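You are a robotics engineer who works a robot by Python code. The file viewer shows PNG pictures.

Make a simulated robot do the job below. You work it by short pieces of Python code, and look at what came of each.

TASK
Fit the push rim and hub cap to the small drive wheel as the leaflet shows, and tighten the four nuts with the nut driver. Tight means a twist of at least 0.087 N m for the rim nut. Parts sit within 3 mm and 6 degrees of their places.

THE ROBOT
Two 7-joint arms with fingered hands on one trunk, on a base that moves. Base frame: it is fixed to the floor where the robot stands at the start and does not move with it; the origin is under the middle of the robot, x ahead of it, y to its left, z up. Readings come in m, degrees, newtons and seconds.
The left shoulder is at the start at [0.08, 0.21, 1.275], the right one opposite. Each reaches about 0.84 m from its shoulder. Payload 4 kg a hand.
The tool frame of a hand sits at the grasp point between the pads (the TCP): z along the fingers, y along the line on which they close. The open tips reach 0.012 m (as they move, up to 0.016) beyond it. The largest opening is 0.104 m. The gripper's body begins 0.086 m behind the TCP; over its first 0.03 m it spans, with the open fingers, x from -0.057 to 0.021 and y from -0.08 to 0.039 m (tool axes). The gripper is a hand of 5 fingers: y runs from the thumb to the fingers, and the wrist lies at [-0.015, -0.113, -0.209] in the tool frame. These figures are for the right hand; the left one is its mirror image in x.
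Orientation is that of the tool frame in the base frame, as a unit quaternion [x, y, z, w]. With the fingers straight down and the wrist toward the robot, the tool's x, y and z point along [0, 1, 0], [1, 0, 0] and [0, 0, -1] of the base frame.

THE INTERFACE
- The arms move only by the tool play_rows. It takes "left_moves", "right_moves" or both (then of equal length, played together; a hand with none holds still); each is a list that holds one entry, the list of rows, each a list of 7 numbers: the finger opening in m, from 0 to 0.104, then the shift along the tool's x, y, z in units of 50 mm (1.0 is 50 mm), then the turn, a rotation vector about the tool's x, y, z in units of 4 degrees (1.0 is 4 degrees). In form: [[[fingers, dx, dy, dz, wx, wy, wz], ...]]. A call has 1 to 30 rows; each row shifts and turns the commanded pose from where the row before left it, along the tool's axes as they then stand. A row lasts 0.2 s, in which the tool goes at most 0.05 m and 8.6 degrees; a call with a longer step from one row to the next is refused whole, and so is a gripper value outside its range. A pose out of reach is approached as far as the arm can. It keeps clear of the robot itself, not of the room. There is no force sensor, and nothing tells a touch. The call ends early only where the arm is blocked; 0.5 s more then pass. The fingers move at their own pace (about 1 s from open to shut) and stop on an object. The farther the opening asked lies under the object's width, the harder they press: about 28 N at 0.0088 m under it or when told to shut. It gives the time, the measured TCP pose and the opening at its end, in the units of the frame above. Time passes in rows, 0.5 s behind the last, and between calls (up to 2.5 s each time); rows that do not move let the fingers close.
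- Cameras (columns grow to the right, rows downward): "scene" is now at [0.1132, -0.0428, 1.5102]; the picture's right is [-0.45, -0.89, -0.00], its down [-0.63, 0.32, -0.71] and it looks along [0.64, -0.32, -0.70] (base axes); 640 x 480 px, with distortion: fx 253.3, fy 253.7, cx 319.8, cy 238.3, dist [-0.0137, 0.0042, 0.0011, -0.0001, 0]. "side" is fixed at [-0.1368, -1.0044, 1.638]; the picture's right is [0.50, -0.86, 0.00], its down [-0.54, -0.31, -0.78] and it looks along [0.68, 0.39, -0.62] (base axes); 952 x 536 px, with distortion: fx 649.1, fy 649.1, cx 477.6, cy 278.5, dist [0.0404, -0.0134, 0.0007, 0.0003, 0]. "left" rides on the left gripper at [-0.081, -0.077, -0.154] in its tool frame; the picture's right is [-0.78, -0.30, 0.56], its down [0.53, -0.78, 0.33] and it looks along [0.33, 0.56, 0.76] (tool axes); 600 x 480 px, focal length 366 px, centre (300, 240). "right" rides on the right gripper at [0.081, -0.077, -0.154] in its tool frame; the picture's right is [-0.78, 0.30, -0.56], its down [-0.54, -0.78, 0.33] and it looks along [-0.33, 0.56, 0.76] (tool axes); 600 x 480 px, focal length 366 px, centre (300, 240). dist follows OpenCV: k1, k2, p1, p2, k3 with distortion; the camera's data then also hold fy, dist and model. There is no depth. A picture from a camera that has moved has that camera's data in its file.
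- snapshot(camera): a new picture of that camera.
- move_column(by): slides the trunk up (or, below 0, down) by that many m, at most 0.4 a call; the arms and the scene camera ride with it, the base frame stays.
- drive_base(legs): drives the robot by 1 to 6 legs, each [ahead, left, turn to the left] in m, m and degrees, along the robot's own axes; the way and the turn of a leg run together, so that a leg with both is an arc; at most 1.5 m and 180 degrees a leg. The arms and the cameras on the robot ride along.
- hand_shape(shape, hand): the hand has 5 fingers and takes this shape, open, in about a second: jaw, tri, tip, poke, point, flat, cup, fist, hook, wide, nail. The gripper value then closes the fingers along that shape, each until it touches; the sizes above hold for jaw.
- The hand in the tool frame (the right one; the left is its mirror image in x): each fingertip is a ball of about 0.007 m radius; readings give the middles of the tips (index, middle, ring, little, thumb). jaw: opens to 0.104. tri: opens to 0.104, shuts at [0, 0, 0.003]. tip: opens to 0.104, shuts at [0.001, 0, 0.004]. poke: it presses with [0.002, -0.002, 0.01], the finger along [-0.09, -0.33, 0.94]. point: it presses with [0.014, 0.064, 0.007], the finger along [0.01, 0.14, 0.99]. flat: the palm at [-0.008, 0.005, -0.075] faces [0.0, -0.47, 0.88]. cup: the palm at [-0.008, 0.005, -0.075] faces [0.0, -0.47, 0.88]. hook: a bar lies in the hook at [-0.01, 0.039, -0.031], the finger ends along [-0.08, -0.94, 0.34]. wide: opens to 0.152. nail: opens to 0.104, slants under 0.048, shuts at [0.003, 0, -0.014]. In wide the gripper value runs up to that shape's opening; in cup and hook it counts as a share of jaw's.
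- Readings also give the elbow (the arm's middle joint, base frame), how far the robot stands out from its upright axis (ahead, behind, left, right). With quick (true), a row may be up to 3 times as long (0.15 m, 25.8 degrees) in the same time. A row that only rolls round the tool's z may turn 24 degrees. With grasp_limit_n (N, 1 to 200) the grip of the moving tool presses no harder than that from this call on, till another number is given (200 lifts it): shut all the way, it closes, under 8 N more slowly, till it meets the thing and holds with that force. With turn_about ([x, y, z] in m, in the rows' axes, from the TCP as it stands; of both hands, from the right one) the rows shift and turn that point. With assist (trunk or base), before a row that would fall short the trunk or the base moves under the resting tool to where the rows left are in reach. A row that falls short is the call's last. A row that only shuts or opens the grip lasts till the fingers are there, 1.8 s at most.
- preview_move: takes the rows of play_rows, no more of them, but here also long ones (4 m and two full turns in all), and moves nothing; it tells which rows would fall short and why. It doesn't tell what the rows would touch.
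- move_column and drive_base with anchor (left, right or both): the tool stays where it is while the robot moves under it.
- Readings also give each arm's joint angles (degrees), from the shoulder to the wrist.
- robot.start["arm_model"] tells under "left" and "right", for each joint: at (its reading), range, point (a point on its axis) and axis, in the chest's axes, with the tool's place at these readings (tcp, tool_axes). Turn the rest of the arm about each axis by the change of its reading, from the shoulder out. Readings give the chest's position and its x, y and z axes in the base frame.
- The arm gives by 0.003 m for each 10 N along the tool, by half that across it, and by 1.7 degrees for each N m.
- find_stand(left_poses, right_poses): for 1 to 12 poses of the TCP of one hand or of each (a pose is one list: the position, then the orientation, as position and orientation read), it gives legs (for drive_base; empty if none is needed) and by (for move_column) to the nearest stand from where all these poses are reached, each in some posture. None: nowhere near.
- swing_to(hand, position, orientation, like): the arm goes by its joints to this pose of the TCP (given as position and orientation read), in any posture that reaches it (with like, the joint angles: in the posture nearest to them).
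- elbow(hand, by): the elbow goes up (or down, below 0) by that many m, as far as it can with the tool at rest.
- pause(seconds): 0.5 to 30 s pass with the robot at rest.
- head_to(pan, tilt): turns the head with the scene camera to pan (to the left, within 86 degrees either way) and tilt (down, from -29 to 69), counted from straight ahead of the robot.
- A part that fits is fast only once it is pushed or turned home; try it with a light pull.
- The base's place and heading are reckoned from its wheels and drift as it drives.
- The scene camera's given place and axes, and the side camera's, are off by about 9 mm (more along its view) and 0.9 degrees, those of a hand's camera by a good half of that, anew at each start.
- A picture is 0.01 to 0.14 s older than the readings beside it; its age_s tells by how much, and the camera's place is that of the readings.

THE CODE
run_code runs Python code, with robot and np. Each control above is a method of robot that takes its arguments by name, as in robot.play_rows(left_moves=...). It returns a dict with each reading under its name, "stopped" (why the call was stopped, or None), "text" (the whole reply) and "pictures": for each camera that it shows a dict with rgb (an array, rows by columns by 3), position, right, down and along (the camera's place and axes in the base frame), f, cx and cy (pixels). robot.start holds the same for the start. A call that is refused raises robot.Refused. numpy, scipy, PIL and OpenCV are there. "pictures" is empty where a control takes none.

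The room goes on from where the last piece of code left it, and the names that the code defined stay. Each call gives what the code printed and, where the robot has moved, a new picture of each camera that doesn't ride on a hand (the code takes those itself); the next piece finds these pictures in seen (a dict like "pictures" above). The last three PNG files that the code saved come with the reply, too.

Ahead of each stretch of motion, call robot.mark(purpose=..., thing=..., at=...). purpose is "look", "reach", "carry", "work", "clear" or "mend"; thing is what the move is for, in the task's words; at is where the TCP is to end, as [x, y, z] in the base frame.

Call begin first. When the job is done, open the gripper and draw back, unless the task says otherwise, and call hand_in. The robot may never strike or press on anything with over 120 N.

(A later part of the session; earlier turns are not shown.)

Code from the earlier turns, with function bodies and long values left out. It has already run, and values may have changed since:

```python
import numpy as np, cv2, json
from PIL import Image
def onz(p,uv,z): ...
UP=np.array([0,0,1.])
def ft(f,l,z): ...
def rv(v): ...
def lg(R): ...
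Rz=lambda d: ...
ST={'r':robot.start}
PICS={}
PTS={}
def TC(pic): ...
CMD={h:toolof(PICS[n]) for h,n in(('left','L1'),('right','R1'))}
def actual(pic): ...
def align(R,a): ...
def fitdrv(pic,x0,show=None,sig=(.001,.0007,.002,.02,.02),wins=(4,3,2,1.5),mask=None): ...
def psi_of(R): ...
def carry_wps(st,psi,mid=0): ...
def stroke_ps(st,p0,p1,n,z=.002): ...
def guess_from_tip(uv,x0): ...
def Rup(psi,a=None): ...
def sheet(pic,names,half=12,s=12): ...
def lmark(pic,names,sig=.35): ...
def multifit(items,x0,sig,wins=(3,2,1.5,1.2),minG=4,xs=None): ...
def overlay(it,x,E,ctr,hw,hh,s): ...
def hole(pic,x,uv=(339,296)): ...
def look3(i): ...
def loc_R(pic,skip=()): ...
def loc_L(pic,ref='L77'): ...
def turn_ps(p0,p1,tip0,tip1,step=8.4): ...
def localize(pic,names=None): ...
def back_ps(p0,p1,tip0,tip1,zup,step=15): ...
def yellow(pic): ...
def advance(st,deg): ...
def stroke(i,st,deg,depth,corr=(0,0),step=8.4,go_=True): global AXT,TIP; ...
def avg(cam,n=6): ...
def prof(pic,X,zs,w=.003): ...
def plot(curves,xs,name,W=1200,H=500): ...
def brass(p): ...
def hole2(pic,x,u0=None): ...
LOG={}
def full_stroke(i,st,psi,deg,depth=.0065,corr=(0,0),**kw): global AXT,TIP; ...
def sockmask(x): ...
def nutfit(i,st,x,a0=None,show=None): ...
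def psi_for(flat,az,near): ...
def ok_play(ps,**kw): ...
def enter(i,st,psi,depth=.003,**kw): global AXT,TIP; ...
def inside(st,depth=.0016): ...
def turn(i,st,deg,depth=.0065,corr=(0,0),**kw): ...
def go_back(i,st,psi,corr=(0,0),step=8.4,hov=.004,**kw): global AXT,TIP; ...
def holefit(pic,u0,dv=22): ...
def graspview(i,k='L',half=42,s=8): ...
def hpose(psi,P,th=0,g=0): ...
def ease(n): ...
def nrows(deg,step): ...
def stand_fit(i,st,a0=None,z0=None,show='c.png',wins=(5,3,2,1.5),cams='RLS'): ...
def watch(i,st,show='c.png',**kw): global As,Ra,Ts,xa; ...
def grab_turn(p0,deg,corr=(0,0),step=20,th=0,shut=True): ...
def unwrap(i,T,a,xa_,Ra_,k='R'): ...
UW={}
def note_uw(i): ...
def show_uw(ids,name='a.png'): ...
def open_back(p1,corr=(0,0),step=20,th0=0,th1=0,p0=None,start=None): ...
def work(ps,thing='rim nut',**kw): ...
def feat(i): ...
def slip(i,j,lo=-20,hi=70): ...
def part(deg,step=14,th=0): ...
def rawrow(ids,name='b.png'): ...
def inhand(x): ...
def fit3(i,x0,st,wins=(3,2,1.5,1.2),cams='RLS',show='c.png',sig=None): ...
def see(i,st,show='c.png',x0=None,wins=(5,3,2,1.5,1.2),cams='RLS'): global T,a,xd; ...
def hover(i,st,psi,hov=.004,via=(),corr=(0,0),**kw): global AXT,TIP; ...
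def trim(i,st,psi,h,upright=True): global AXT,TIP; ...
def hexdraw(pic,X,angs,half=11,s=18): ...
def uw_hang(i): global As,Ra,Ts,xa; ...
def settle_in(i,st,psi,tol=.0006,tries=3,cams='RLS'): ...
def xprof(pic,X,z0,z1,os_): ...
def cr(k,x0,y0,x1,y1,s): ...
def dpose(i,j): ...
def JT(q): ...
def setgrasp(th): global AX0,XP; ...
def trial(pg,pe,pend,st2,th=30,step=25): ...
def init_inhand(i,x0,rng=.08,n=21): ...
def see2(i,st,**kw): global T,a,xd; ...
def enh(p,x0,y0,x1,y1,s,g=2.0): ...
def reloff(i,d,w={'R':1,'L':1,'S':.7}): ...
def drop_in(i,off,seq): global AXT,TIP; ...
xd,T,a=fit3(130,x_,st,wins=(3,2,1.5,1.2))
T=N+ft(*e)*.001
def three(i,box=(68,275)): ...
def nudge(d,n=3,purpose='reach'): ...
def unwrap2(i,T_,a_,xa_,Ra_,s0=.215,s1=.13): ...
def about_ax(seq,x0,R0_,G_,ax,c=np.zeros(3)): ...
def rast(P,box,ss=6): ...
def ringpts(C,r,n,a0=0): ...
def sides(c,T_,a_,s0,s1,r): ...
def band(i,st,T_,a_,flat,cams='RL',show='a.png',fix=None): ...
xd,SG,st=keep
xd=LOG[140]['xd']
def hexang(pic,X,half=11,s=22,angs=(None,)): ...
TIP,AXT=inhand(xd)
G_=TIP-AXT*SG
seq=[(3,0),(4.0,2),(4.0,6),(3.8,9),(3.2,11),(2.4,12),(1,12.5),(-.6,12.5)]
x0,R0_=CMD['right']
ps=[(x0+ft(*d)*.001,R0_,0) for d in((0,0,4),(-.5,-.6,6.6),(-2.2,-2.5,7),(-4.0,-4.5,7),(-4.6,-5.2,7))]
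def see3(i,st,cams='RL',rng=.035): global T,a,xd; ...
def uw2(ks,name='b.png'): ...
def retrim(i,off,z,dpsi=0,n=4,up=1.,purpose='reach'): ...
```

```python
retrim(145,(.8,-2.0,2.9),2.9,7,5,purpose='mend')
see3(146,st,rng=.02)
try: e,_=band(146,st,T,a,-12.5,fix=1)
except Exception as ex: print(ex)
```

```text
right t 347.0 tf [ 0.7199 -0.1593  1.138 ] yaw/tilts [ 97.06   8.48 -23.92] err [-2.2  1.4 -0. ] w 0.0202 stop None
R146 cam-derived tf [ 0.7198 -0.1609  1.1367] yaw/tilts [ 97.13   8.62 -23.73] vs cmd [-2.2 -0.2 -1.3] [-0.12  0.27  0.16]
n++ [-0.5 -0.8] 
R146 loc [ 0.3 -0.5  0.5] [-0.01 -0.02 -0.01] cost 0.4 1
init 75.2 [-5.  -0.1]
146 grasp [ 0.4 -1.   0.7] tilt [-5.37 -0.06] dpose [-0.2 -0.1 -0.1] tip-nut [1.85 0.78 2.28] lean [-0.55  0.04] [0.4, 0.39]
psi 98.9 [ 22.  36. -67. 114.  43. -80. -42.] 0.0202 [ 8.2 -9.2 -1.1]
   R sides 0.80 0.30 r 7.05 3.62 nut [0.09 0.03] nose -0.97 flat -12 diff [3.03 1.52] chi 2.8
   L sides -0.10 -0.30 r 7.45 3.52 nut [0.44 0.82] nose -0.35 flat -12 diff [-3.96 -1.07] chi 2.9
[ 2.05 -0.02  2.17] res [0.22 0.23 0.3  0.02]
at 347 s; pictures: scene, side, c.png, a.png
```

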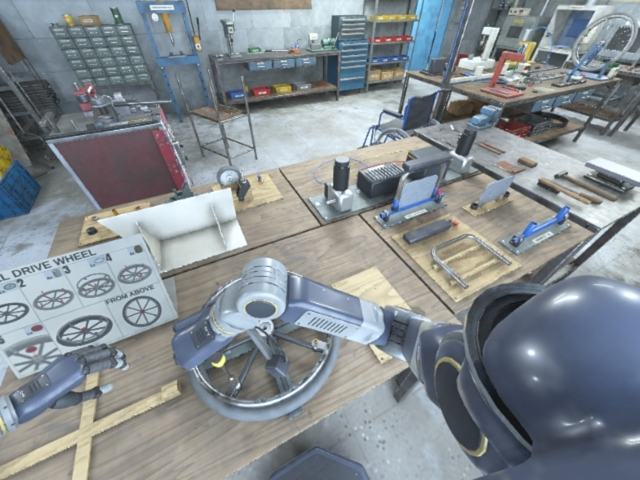

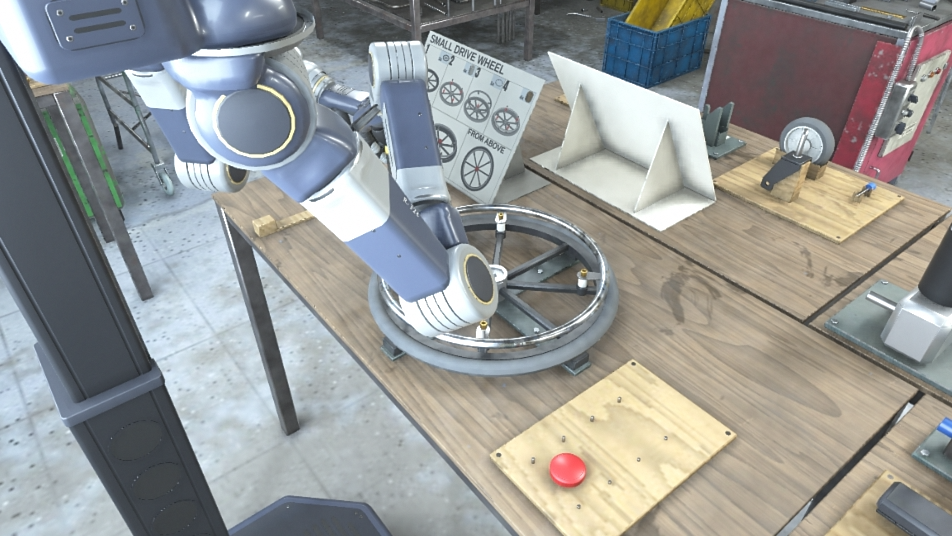

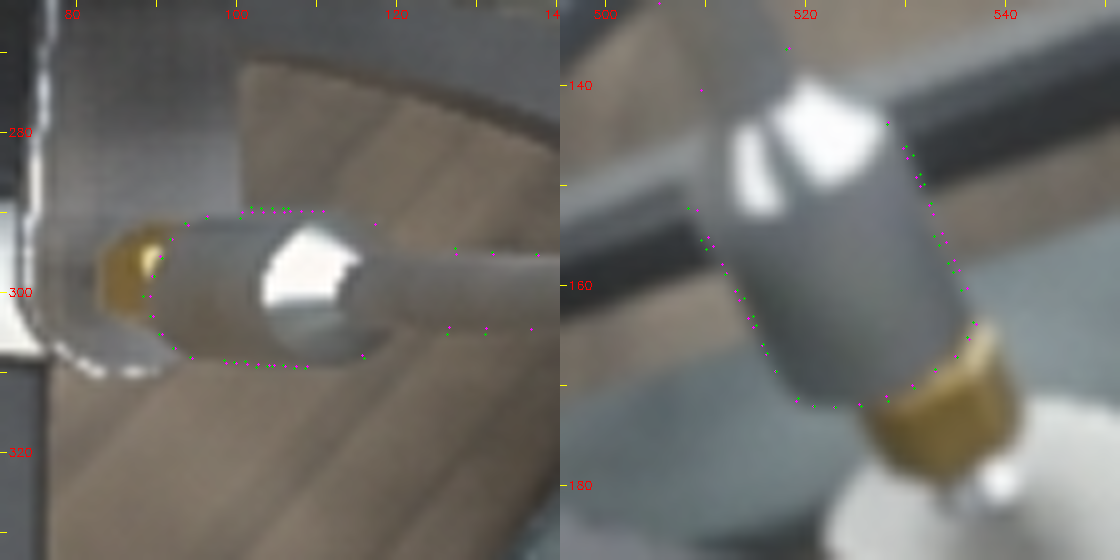

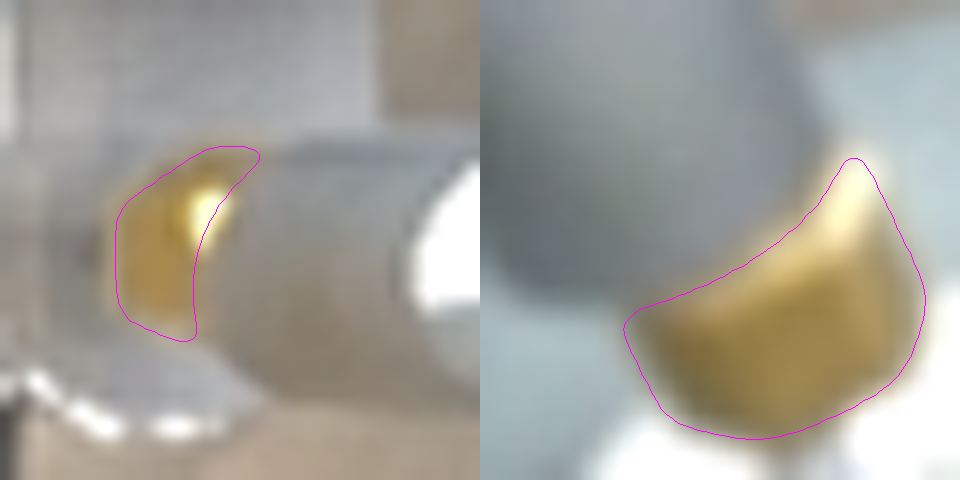

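```python
nudge((-2.1,-.05,.2),3)
see3(147,st,rng=.01)
try: e,_=band(147,st,T,a,-12.5,fix=1)
except Exception as ex: print(ex)
```

```text
right t 347.7 tf [ 0.7169 -0.1607  1.1379] yaw/tilts [ 97.06   8.48 -23.92] err [-3.1  0.  -0.3] w 0.0202 stop None
R147 cam-derived tf [ 0.7177 -0.1603  1.1387] yaw/tilts [ 97.13   8.55 -23.85] vs cmd [-2.3  0.4  0.5] [-0.04  0.16  0.18]
n++ [ 0.4 -1.6] 
R147 loc [-0.1 -1.2  0. ] [-0.02  0.   -0.03] cost 1.0 1
init 77.7 [-5.6 -0.2]
147 grasp [-0.4 -0.7  1. ] tilt [-5.31 -0.24] dpose [-0.1  0.  -0.1] tip-nut [0.44 0.64 3.32] lean [-0.57  0.13] [0.46, 0.44]
psi 98.9 [ 22.  36. -66. 115.  43. -80. -42.] 0.0202 [ 8.2 -9.2 -1.1]
   R sides 0.00 0.15 r 7.55 3.62 nut [-0.14 -0.63] nose 0.44 flat -12 diff [3.91 0.67] chi 2.8
   L sides 0.00 -0.20 r 7.65 3.52 nut [0.48 0.78] nose -0.58 flat -12 diff [-2.38 -2.53] chi 2.9
[0.89 0.45 3.64] res [-0.29 -0.3  -0.39 -0.03]
at 348 s; pictures: scene, side, c.png, a.png
```

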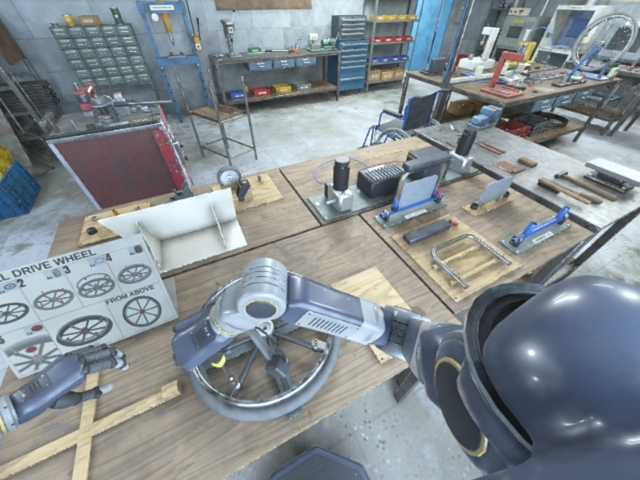

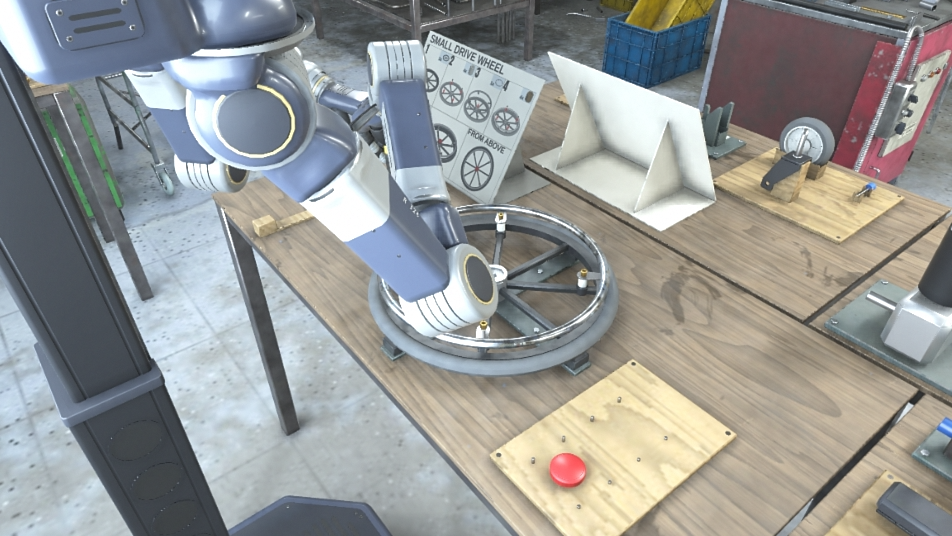

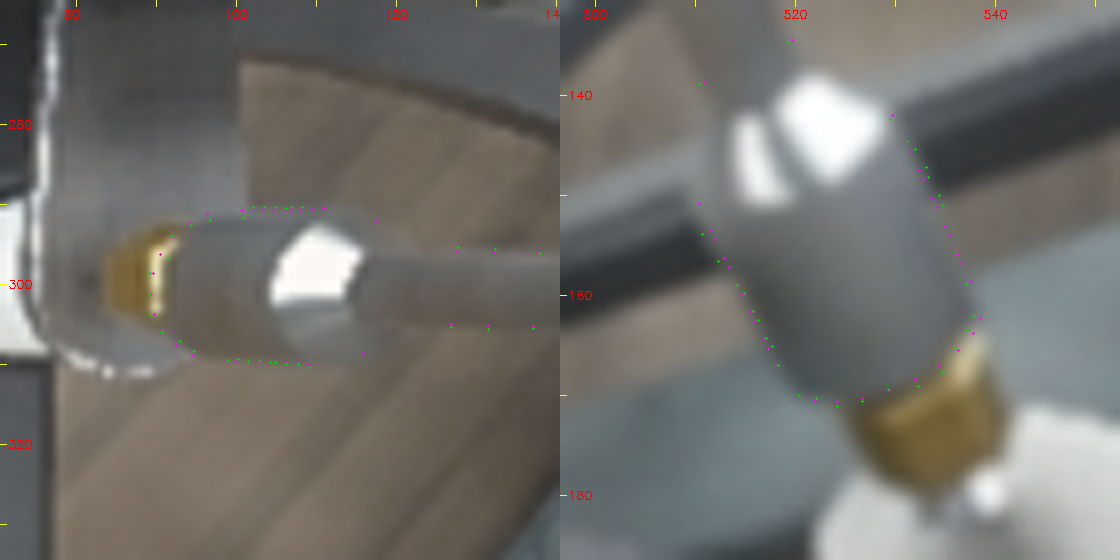

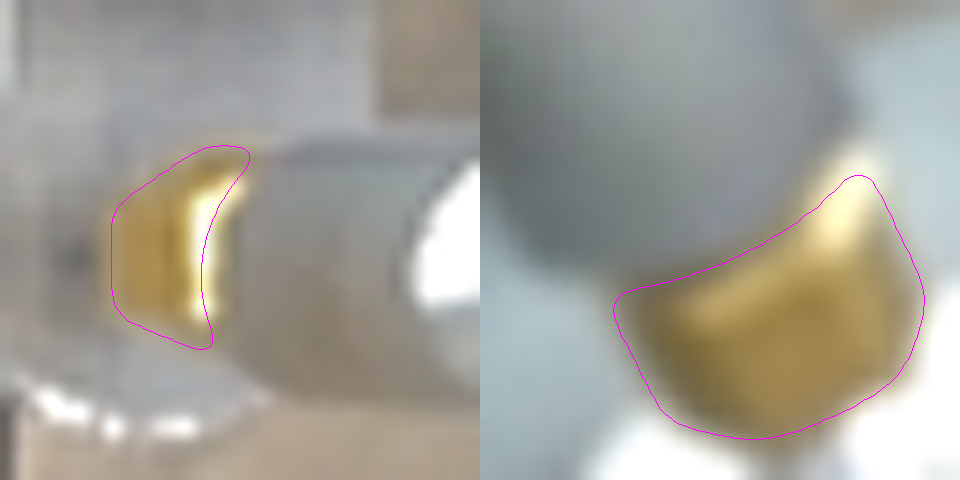

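```python
x0,R0_=CMD['right']
ps=[(x0+ft(*d)*.001,R0_,0) for d in((-.6,-.15,-.3),(-.8,-.2,-1.2),(-.8,-.2,-2.8),(-.8,-.2,-4.6),(-.8,-.2,-6.2))]
robot.mark(purpose='work',thing='rim nut',at=ps[-1][0].tolist());ok_play(ps)
see3(148,st,rng=.01)
try: e,_=band(148,st,T,a,-12.5)
except Exception as ex: print(ex)
```

```text
right t 349.1 tf [ 0.7149 -0.16    1.1349] yaw/tilts [ 96.92   8.48 -24.06] err [-4.3  1.   2.9] w 0.0203 stop None
R148 cam-derived tf [ 0.7156 -0.1598  1.1357] yaw/tilts [ 97.01   8.51 -24.04] vs cmd [-3.6  1.2  3.7] [ 0.04 -0.02  0.08]
n++ [ 0.7 -0.9] 
R148 loc [-0.3 -0.7 -0.2] [-0.01  0.01 -0.02] cost 0.5 1
init 71.4 [-5.4 -0.6]
148 grasp [-0.2 -0.6  0.6] tilt [-5.48 -0.48] dpose [-0.3 -0.  -0.1] tip-nut [-1.18  1.44  0.53] lean [-0.91  0.21] [0.41, 0.46]
psi 98.8 [ 22.  34. -67. 115.  42. -79. -43.] 0.0203 [ 8.2 -9.2 -1.1]
   R sides 0.90 0.25 r 7.05 3.62 nut [ 0.34 -0.8 ] nose -0.23 flat -16 diff [ 0.3  -0.62] chi 2.0
   L sides 0.10 -0.30 r 7.55 3.52 nut [0.33 0.7 ] nose -0.13 flat -49 diff [ 0.96 -0.52] chi 0.8
[-0.67  0.33  0.53] res [-0.23 -0.24 -0.31 -0.03]
at 349 s; pictures: scene, side, c.png, a.png
```

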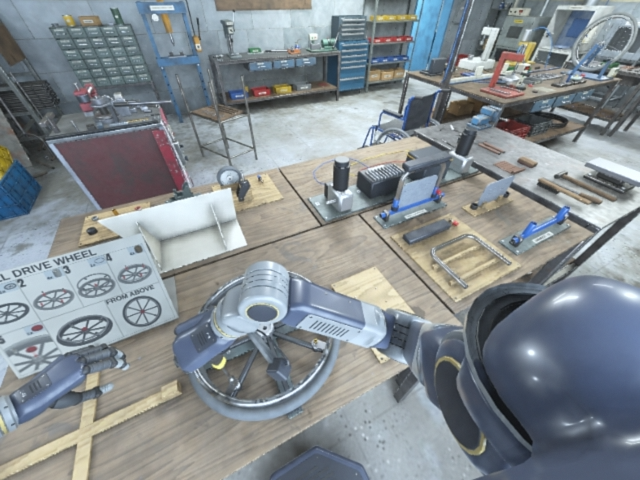

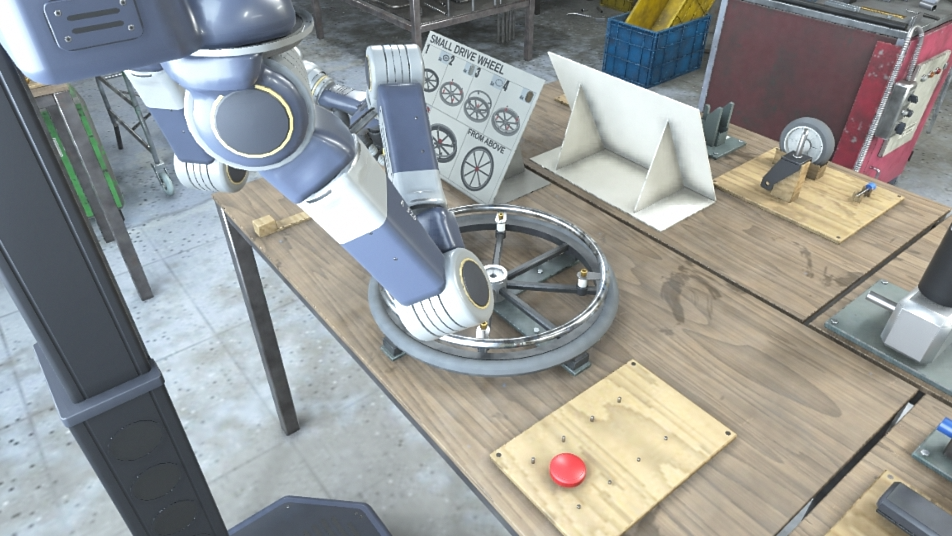

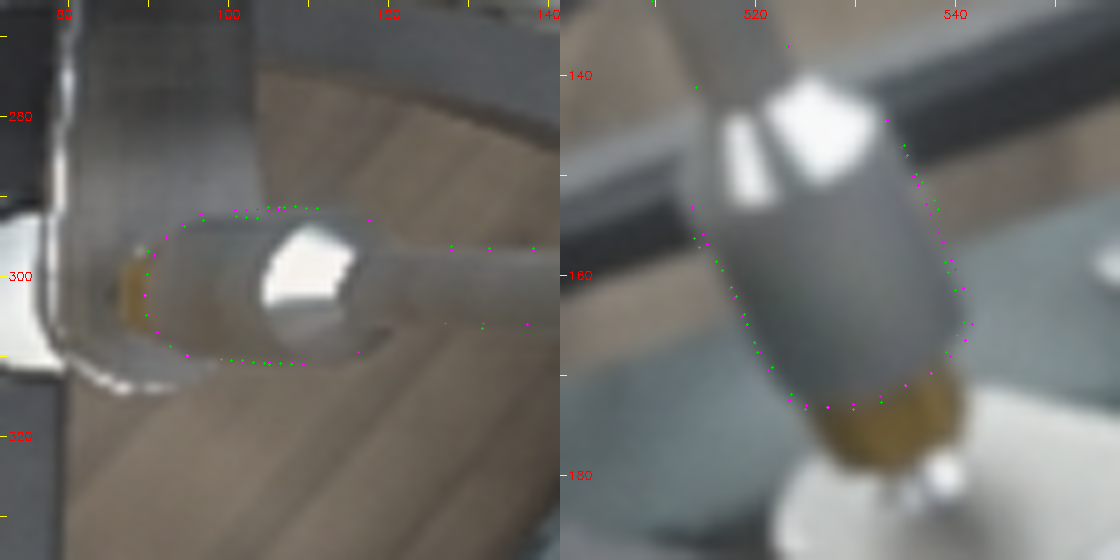

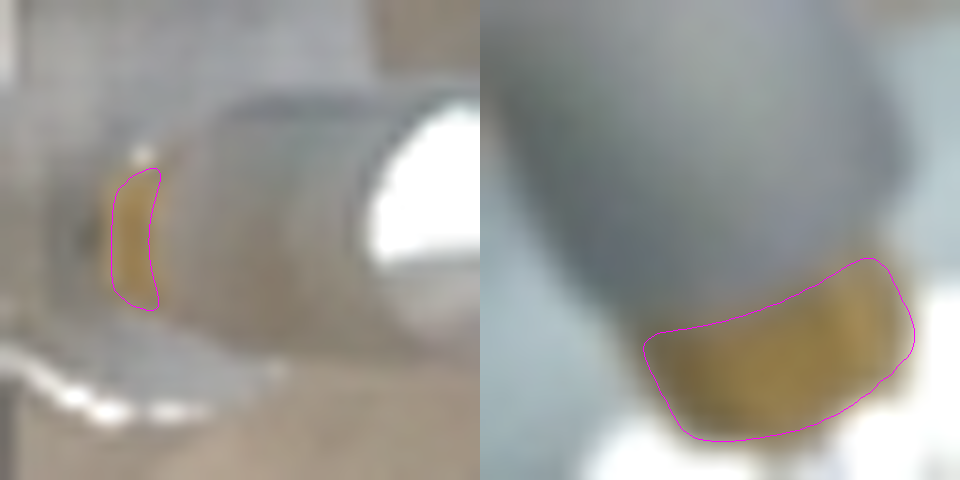

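```python
x0,R0_=CMD['right'];TIP,AXT=inhand(xd);G_=TIP-AXT*SG
seq=[(0,-5),(-.3,-13),(-.6,-21),(-.9,-28),(-1.2,-31),(-1.4,-28),(-1.5,-23),(-1.6,-19),(-1.6,-17)]
ps=about_ax([(z*.001,d) for z,d in seq],x0,R0_,G_,UP,ft(.001,0,0))
robot.mark(purpose='work',thing='rim nut',at=ps[-1][0].tolist());ok_play(ps)
see3(149,st,rng=.02)
try: e,_=band(149,st,T,a,-30)
except Exception as ex: print(ex)
```

```text
right t 351.3 tf [ 0.7162 -0.1593  1.1355] yaw/tilts [ 79.72   8.32 -24.26] err [-4.1  1.6  5.1] w 0.0199 stop None
R149 cam-derived tf [ 0.7152 -0.1603  1.1344] yaw/tilts [ 79.91   8.36 -24.26] vs cmd [-5.1  0.6  4. ] [ 0.13 -0.28  0.02]
n++ [-0.5 -1.3] hub [-0.5 -1.3] bolt1 [-2.  -0.2] 
R149 loc [ 0.4 -0.9  0.5] [-0.01 -0.02 -0.03] cost 4.0 3
init 72.3 [-5.5 -0.5]
149 grasp [ 0.4 -1.4  0.4] tilt [-5.47 -0.14] dpose [-0.  -0.1  0.2] tip-nut [-0.9   1.1   0.52] lean [-1.08 -0.06] [0.44, 0.41]
psi 81.8 [ 17.  31. -69. 118.  23. -82. -23.] 0.0199 [ 8.9 -9.2 -1.1]
   R sides 0.00 0.20 r 7.55 3.62 nut [-0.59 -0.64] nose -0.27 flat -30 diff [ 0.29 -1.05] chi 1.6
   L sides 0.10 -0.30 r 7.55 3.52 nut [0.48 0.71] nose -0.46 flat -48 diff [ 0.57 -0.35] chi 0.8
[-0.58  0.7   0.65] res [-0.07 -0.04 -0.08 -0.01]
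at 351 s; pictures: scene, side, c.png, a.png
```

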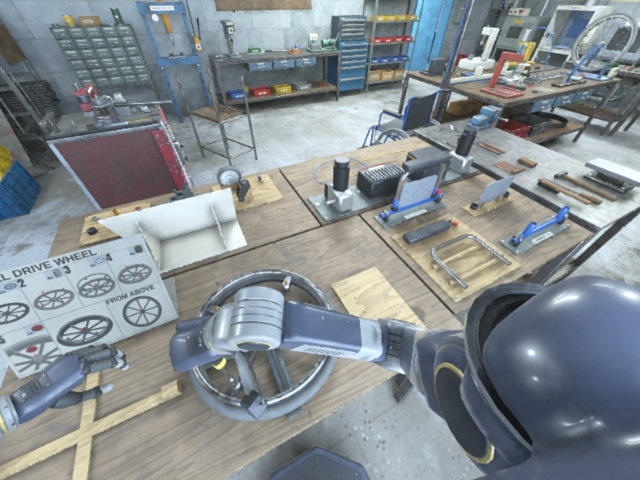

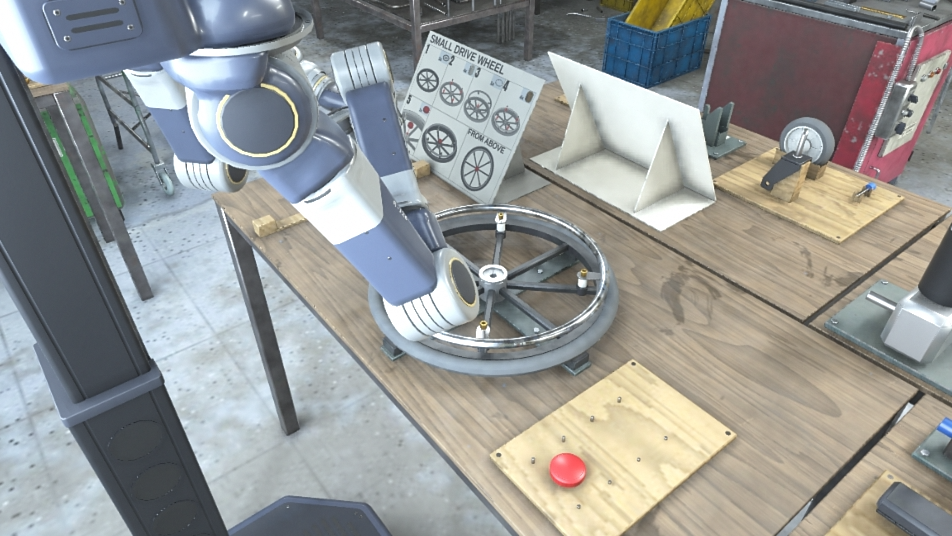

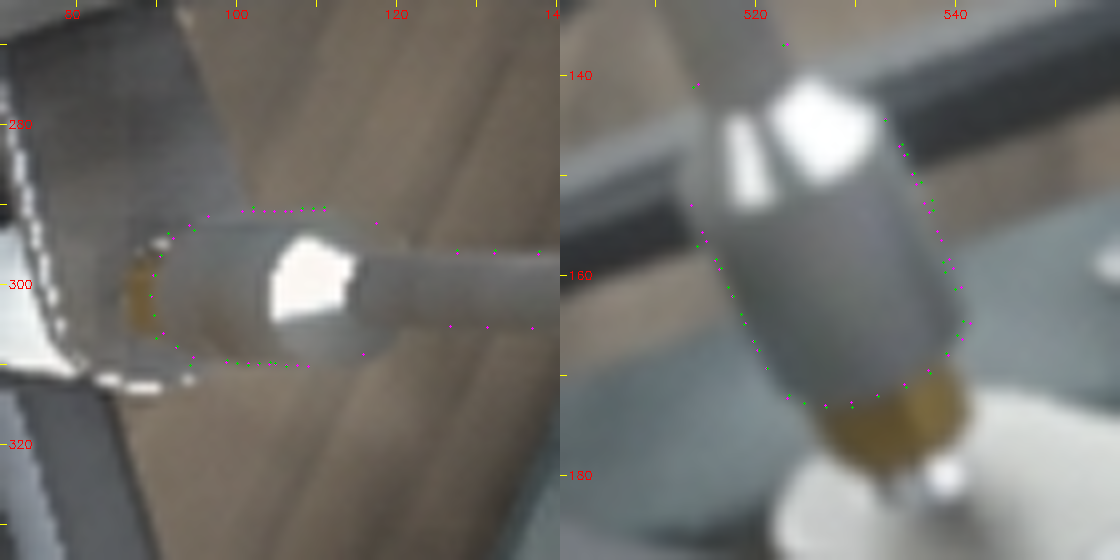

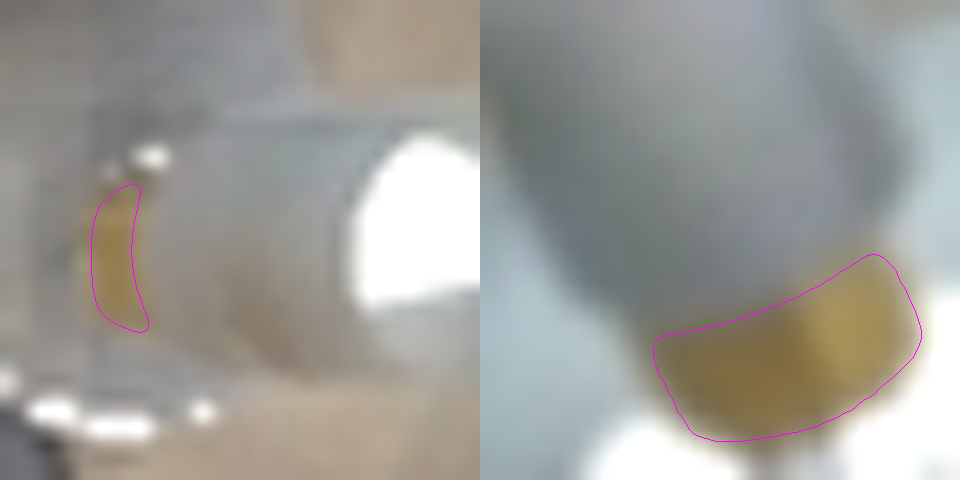

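```python
x0,R0_=CMD['right'];TIP,AXT=inhand(xd);t0=x0+R0_@TIP
ps=[]
for d,an in(((0,0,3.5),0),((0,0,6),0),((0,0,7.2),2),((0,-.2,7.4),5),((0,-.3,7.2),6.5)):
    R=Rz(an)@R0_;ps.append((t0+ft(*d)*.001-R@TIP,R,0))
robot.mark(purpose='mend',thing='rim nut',at=ps[-1][0].tolist());ok_play(ps)
see3(150,st,rng=.03)
try: e,_=band(150,st,T,a,-30,fix=1)
except Exception as ex: print(ex)
uw2([148,150])
```

```text
right t 352.5 tf [ 0.7165 -0.162   1.1369] yaw/tilts [ 86.47   8.68 -23.76] err [-3.6 -0.6 -0.7] w 0.0197 stop None
R150 cam-derived tf [ 0.7173 -0.1622  1.1377] yaw/tilts [ 86.36   8.68 -23.8 ] vs cmd [-2.8 -0.8  0.1] [-0.12  0.22 -0.1 ]
n++ [ 0.2 -0.9] bolt1 [-2.   1.4] 
R150 loc [ 0.1 -0.6 -0. ] [-0.   -0.   -0.02] cost 5.6 2
init 69.1 [-5.8  0.2]
150 grasp [ 0.2 -1.5  1.2] tilt [-5.86  0.08] dpose [-0.5  0.  -0.1] tip-nut [ 0.58 -1.07  2.13] lean [-1.09  0.05] [0.31, 0.53]
psi 88.2 [ 19.  33. -68. 117.  31. -82. -30.] 0.0197 [ 8.4 -9.2 -0.1]
   R sides 0.10 0.40 r 7.65 3.62 nut [ 0.34 -0.18] nose 0.04 flat -30 diff [1.44 2.39] chi 1.9
   L sides -0.10 -0.10 r 7.65 3.62 nut [0.51 0.67] nose -0.16 flat -30 diff [-2.29 -2.84] chi 2.6
[ 0.92 -1.6   2.42] res [-0.02 -0.02 -0.03 -0.  ]
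at 352 s; pictures: scene, side, c.png, a.png, b.png
```

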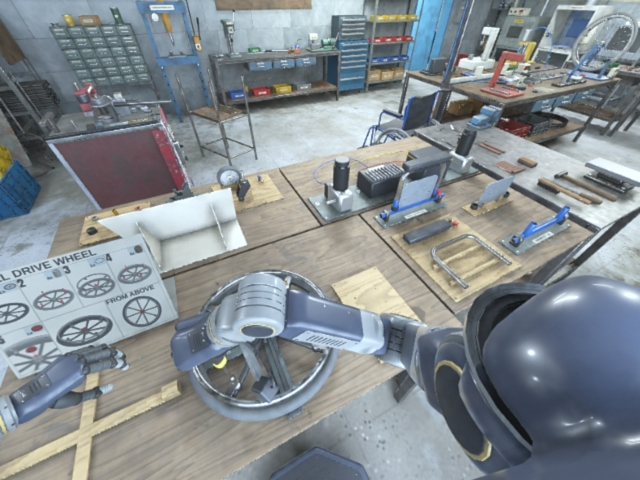

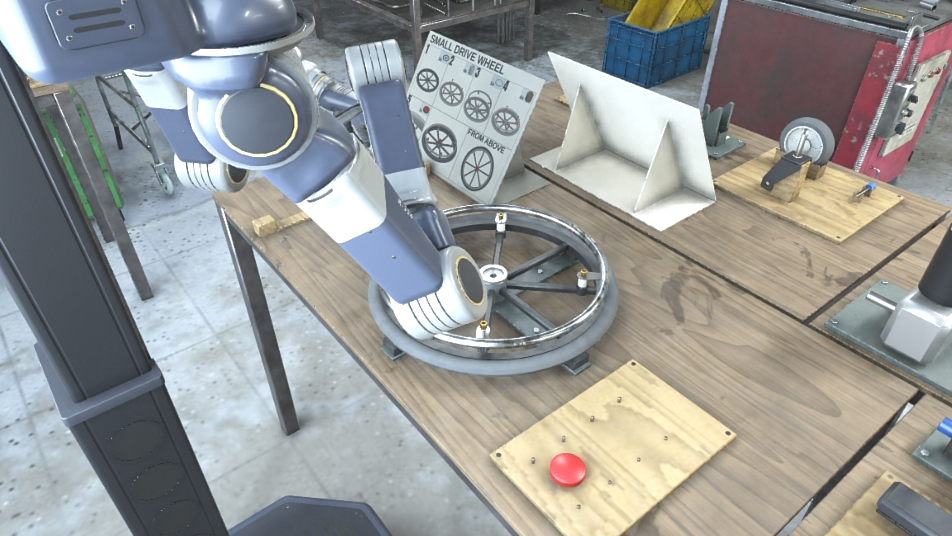

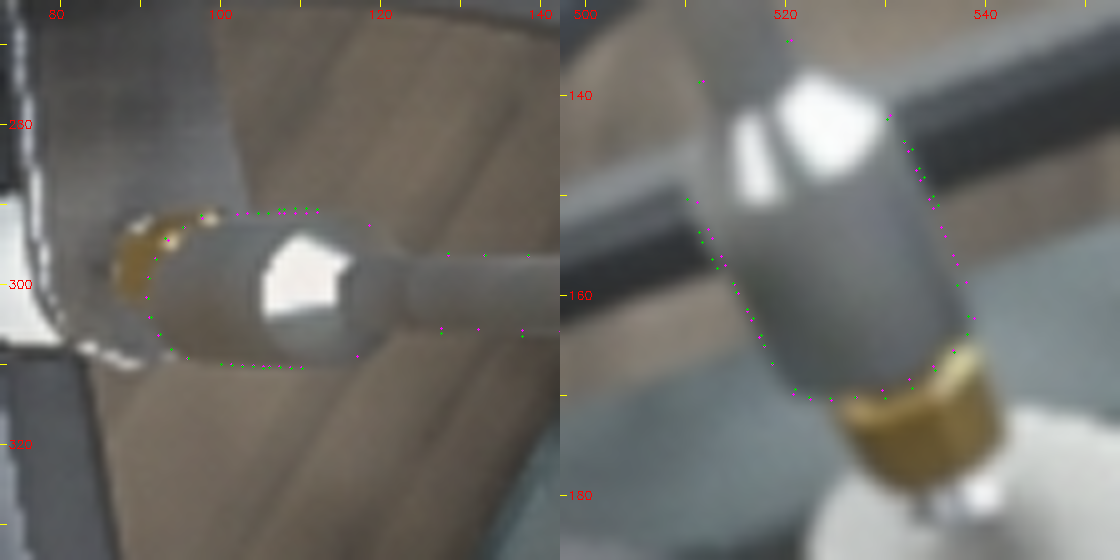

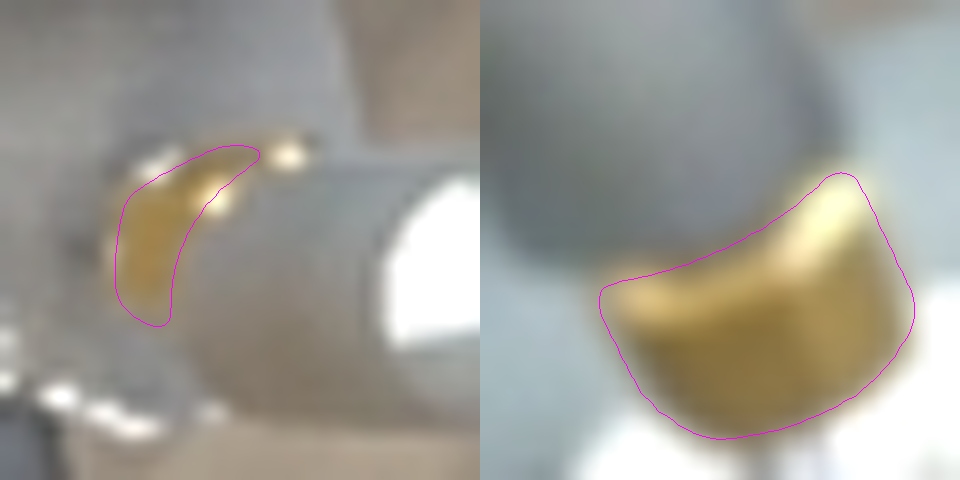

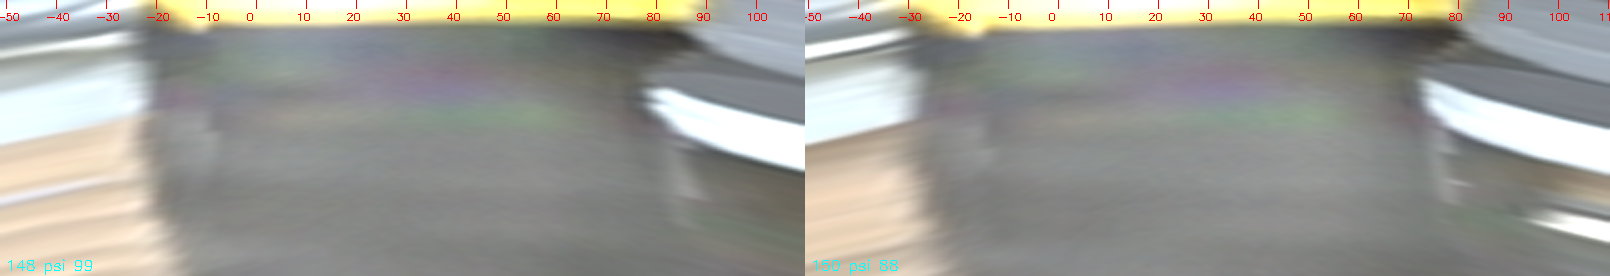

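```python
retrim(150,(.9,-1.65,2.3),1.7,-4,4,up=0)
see3(151,st,rng=.01)
try: e,_=band(151,st,T,a,-29,fix=1)
except Exception as ex: print(ex)
```

```text
right t 353.4 tf [ 0.7164 -0.1596  1.1366] yaw/tilts [ 82.64   8.65 -23.6 ] err [-3.  -0.1 -0.4] w 0.0197 stop None
R151 cam-derived tf [ 0.7165 -0.1594  1.1356] yaw/tilts [ 82.73   8.67 -23.57] vs cmd [-2.8  0.1 -1.4] [-0.08  0.45  0.23]
n++ [-0.6 -1.4] bolt1 [-1.6 -0.7] 
R151 loc [ 0.7 -1.   0.5] [-0.01 -0.02 -0.03] cost 2.7 2
init 65.8 [-5.7  0.1]
151 grasp [ 0.1 -0.8  0.9] tilt [-5.88 -0.16] dpose [-0.8  0.  -0.3] tip-nut [-0.31  1.11  0.81] lean [-0.88  0.4 ] [0.3, 0.47]
psi 84.5 [ 17.  33. -68. 118.  27. -82. -25.] 0.0197 [ 8.4 -9.2 -0.1]
   R sides 0.50 0.25 r 7.05 3.52 nut [ 0.87 -0.14] nose -0.26 flat -29 diff [ 0.73 -0.31] chi 2.0
   L sides 0.00 -0.15 r 7.55 3.62 nut [0.53 0.8 ] nose -0.41 flat -29 diff [-0.38 -0.49] chi 1.7
[0.02 0.3  0.78] res [0.01 0.   0.01 0.  ]
at 353 s; pictures: scene, side, c.png, a.png
```

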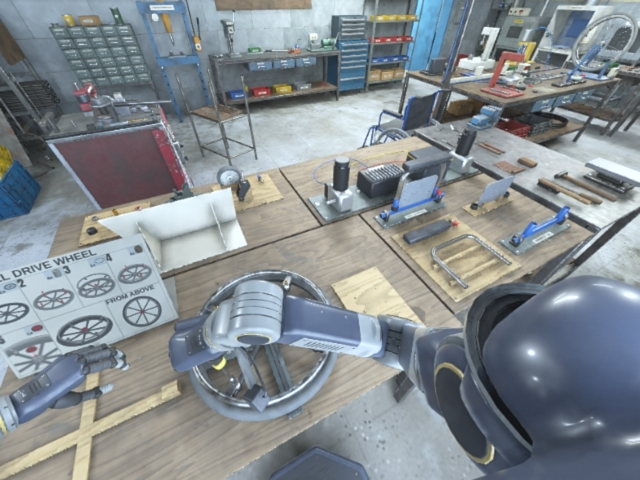

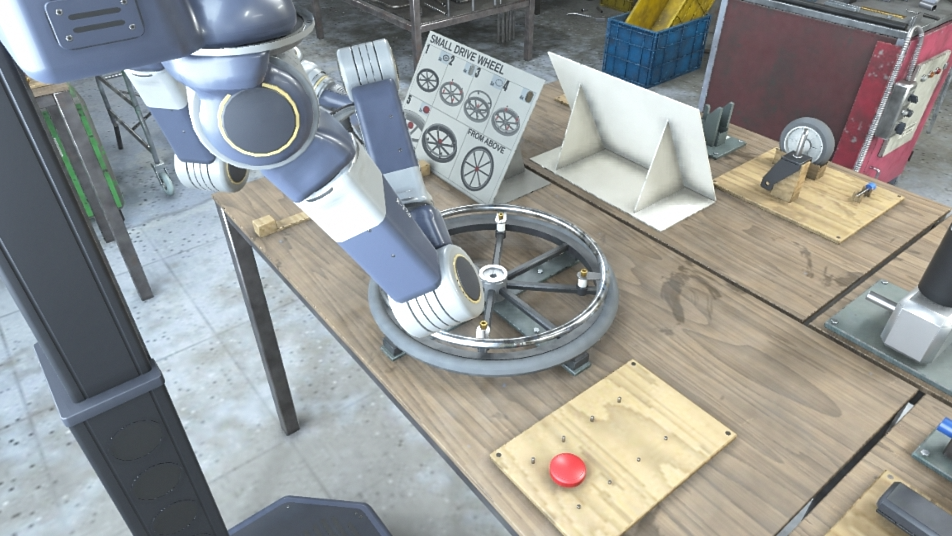

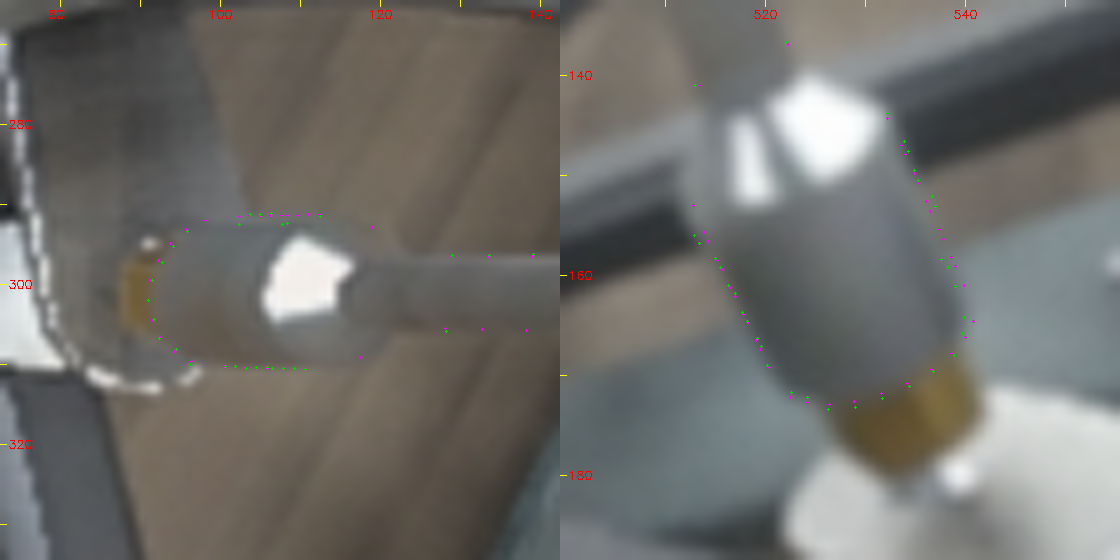

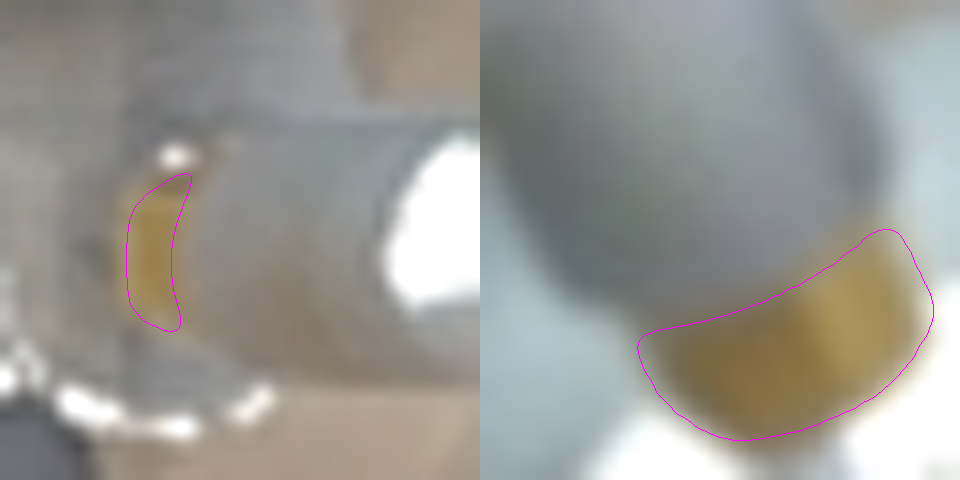

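```python
x0,R0_=CMD['right']
ps=[(x0+ft(*d)*.001,R0_,0) for d in((0,-.1,-.8),(0,-.2,-2.4),(0,-.2,-4))]
robot.mark(purpose='work',thing='rim nut',at=ps[-1][0].tolist());ok_play(ps)
see3(152,st,rng=.01)
try: e,_=band(152,st,T,a,-29,fix=1)
except Exception as ex: print(ex)
```

```text
right t 354.5 tf [ 0.7166 -0.1596  1.1311] yaw/tilts [ 82.77   8.77 -23.45] err [-2.8  0.2 -1.9] w 0.0197 stop None
R152 cam-derived tf [ 0.7155 -0.1592  1.132 ] yaw/tilts [ 82.63   8.71 -23.61] vs cmd [-3.8  0.5 -1. ] [-0.12  0.42  0.14]
n++ [-0.6 -0.8] bolt1 [-1.  -0.4] 
R152 loc [ 0.5 -0.5  0.4] [-0.01 -0.02 -0.02] cost 0.9 2
init 68.0 [-5.9 -0.3]
152 grasp [ 0.4 -1.5  1.4] tilt [-6.04 -0.01] dpose [-0.1 -0.1  0.1] tip-nut [-0.69  1.3  -2.92] lean [-1.09  0.3 ] [0.44, 0.49]
psi 84.4 [ 17.  32. -68. 117.  26. -82. -26.] 0.0197 [ 8.4 -9.2 -0.1]
Initial guess is outside of provided bounds
at 354 s; pictures: scene, side, c.png
```

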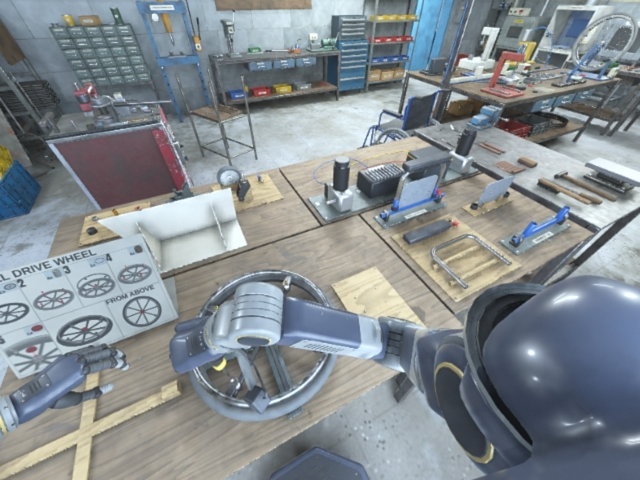

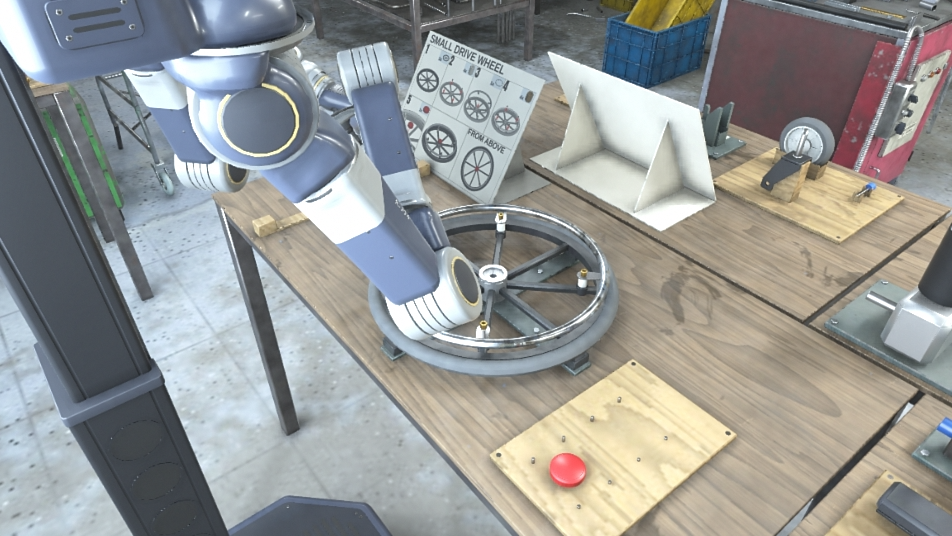

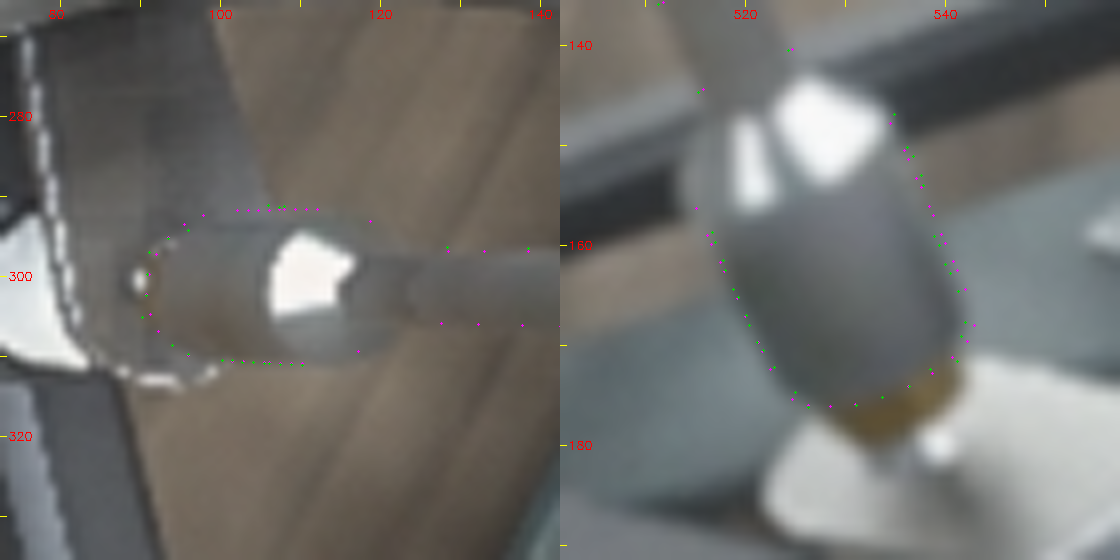

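```python
advance(st,105);PTS['n-+']=PTS['n-+']+ft(-.0003,.0006,-.001)
N=PTS['n-+'];TIP,AXT=inhand(xd);Ra_=actual('R152')[1];CMD['right']=(T-Ra_@TIP,Ra_);p0=psi_of(Ra_)
def tp(psi,z,c=(0,0)):
    R=Rup(psi);return (np.r_[N[:2],z]+ft(c[0],c[1],0)-R@TIP,R,0)
ps=[tp(p0,.9335),tp(p0-1,.930),tp(p0-3,.928)]+[tp(p0-3+(-140-p0+3)*k,.928-.0005*k) for k in ease(nrows(221,14))]
print(len(ps));work(ps)
xd0=xd.copy();see3(153,st,'RLS',.03)
Image.fromarray(np.hstack([PICS['R153']['rgb'],PICS['L153']['rgb']])).save('b.png')
```

```text
21
right t 359.4 tf [ 0.7169 -0.163   1.123 ] yaw/tilts [-141.99    8.15  -22.58] err [-1.3  0.3 -0.9] w 0.0194 stop None
R153 cam-derived tf [ 0.7188 -0.1634  1.1245] yaw/tilts [-142.02    8.4   -22.59] vs cmd [ 0.6 -0.2  0.6] [ 0.11 -0.2  -0.38]

init 104.5 [-6.   0.3]
153 grasp [-0.9 -0.8  1.4] tilt [-5.83  0.35] dpose [ 1.1 -0.3  0.4] tip-nut [ 0.43 -0.61 -9.64] lean [-0.    0.22] [0.37, 0.49, 0.4]
psi -140.4 [ -57.   91.  115.   52. -109. -114.  140.] 0.0194 [  7.7 -10.   -0.7]
at 359 s; pictures: scene, side, c.png, b.png
```

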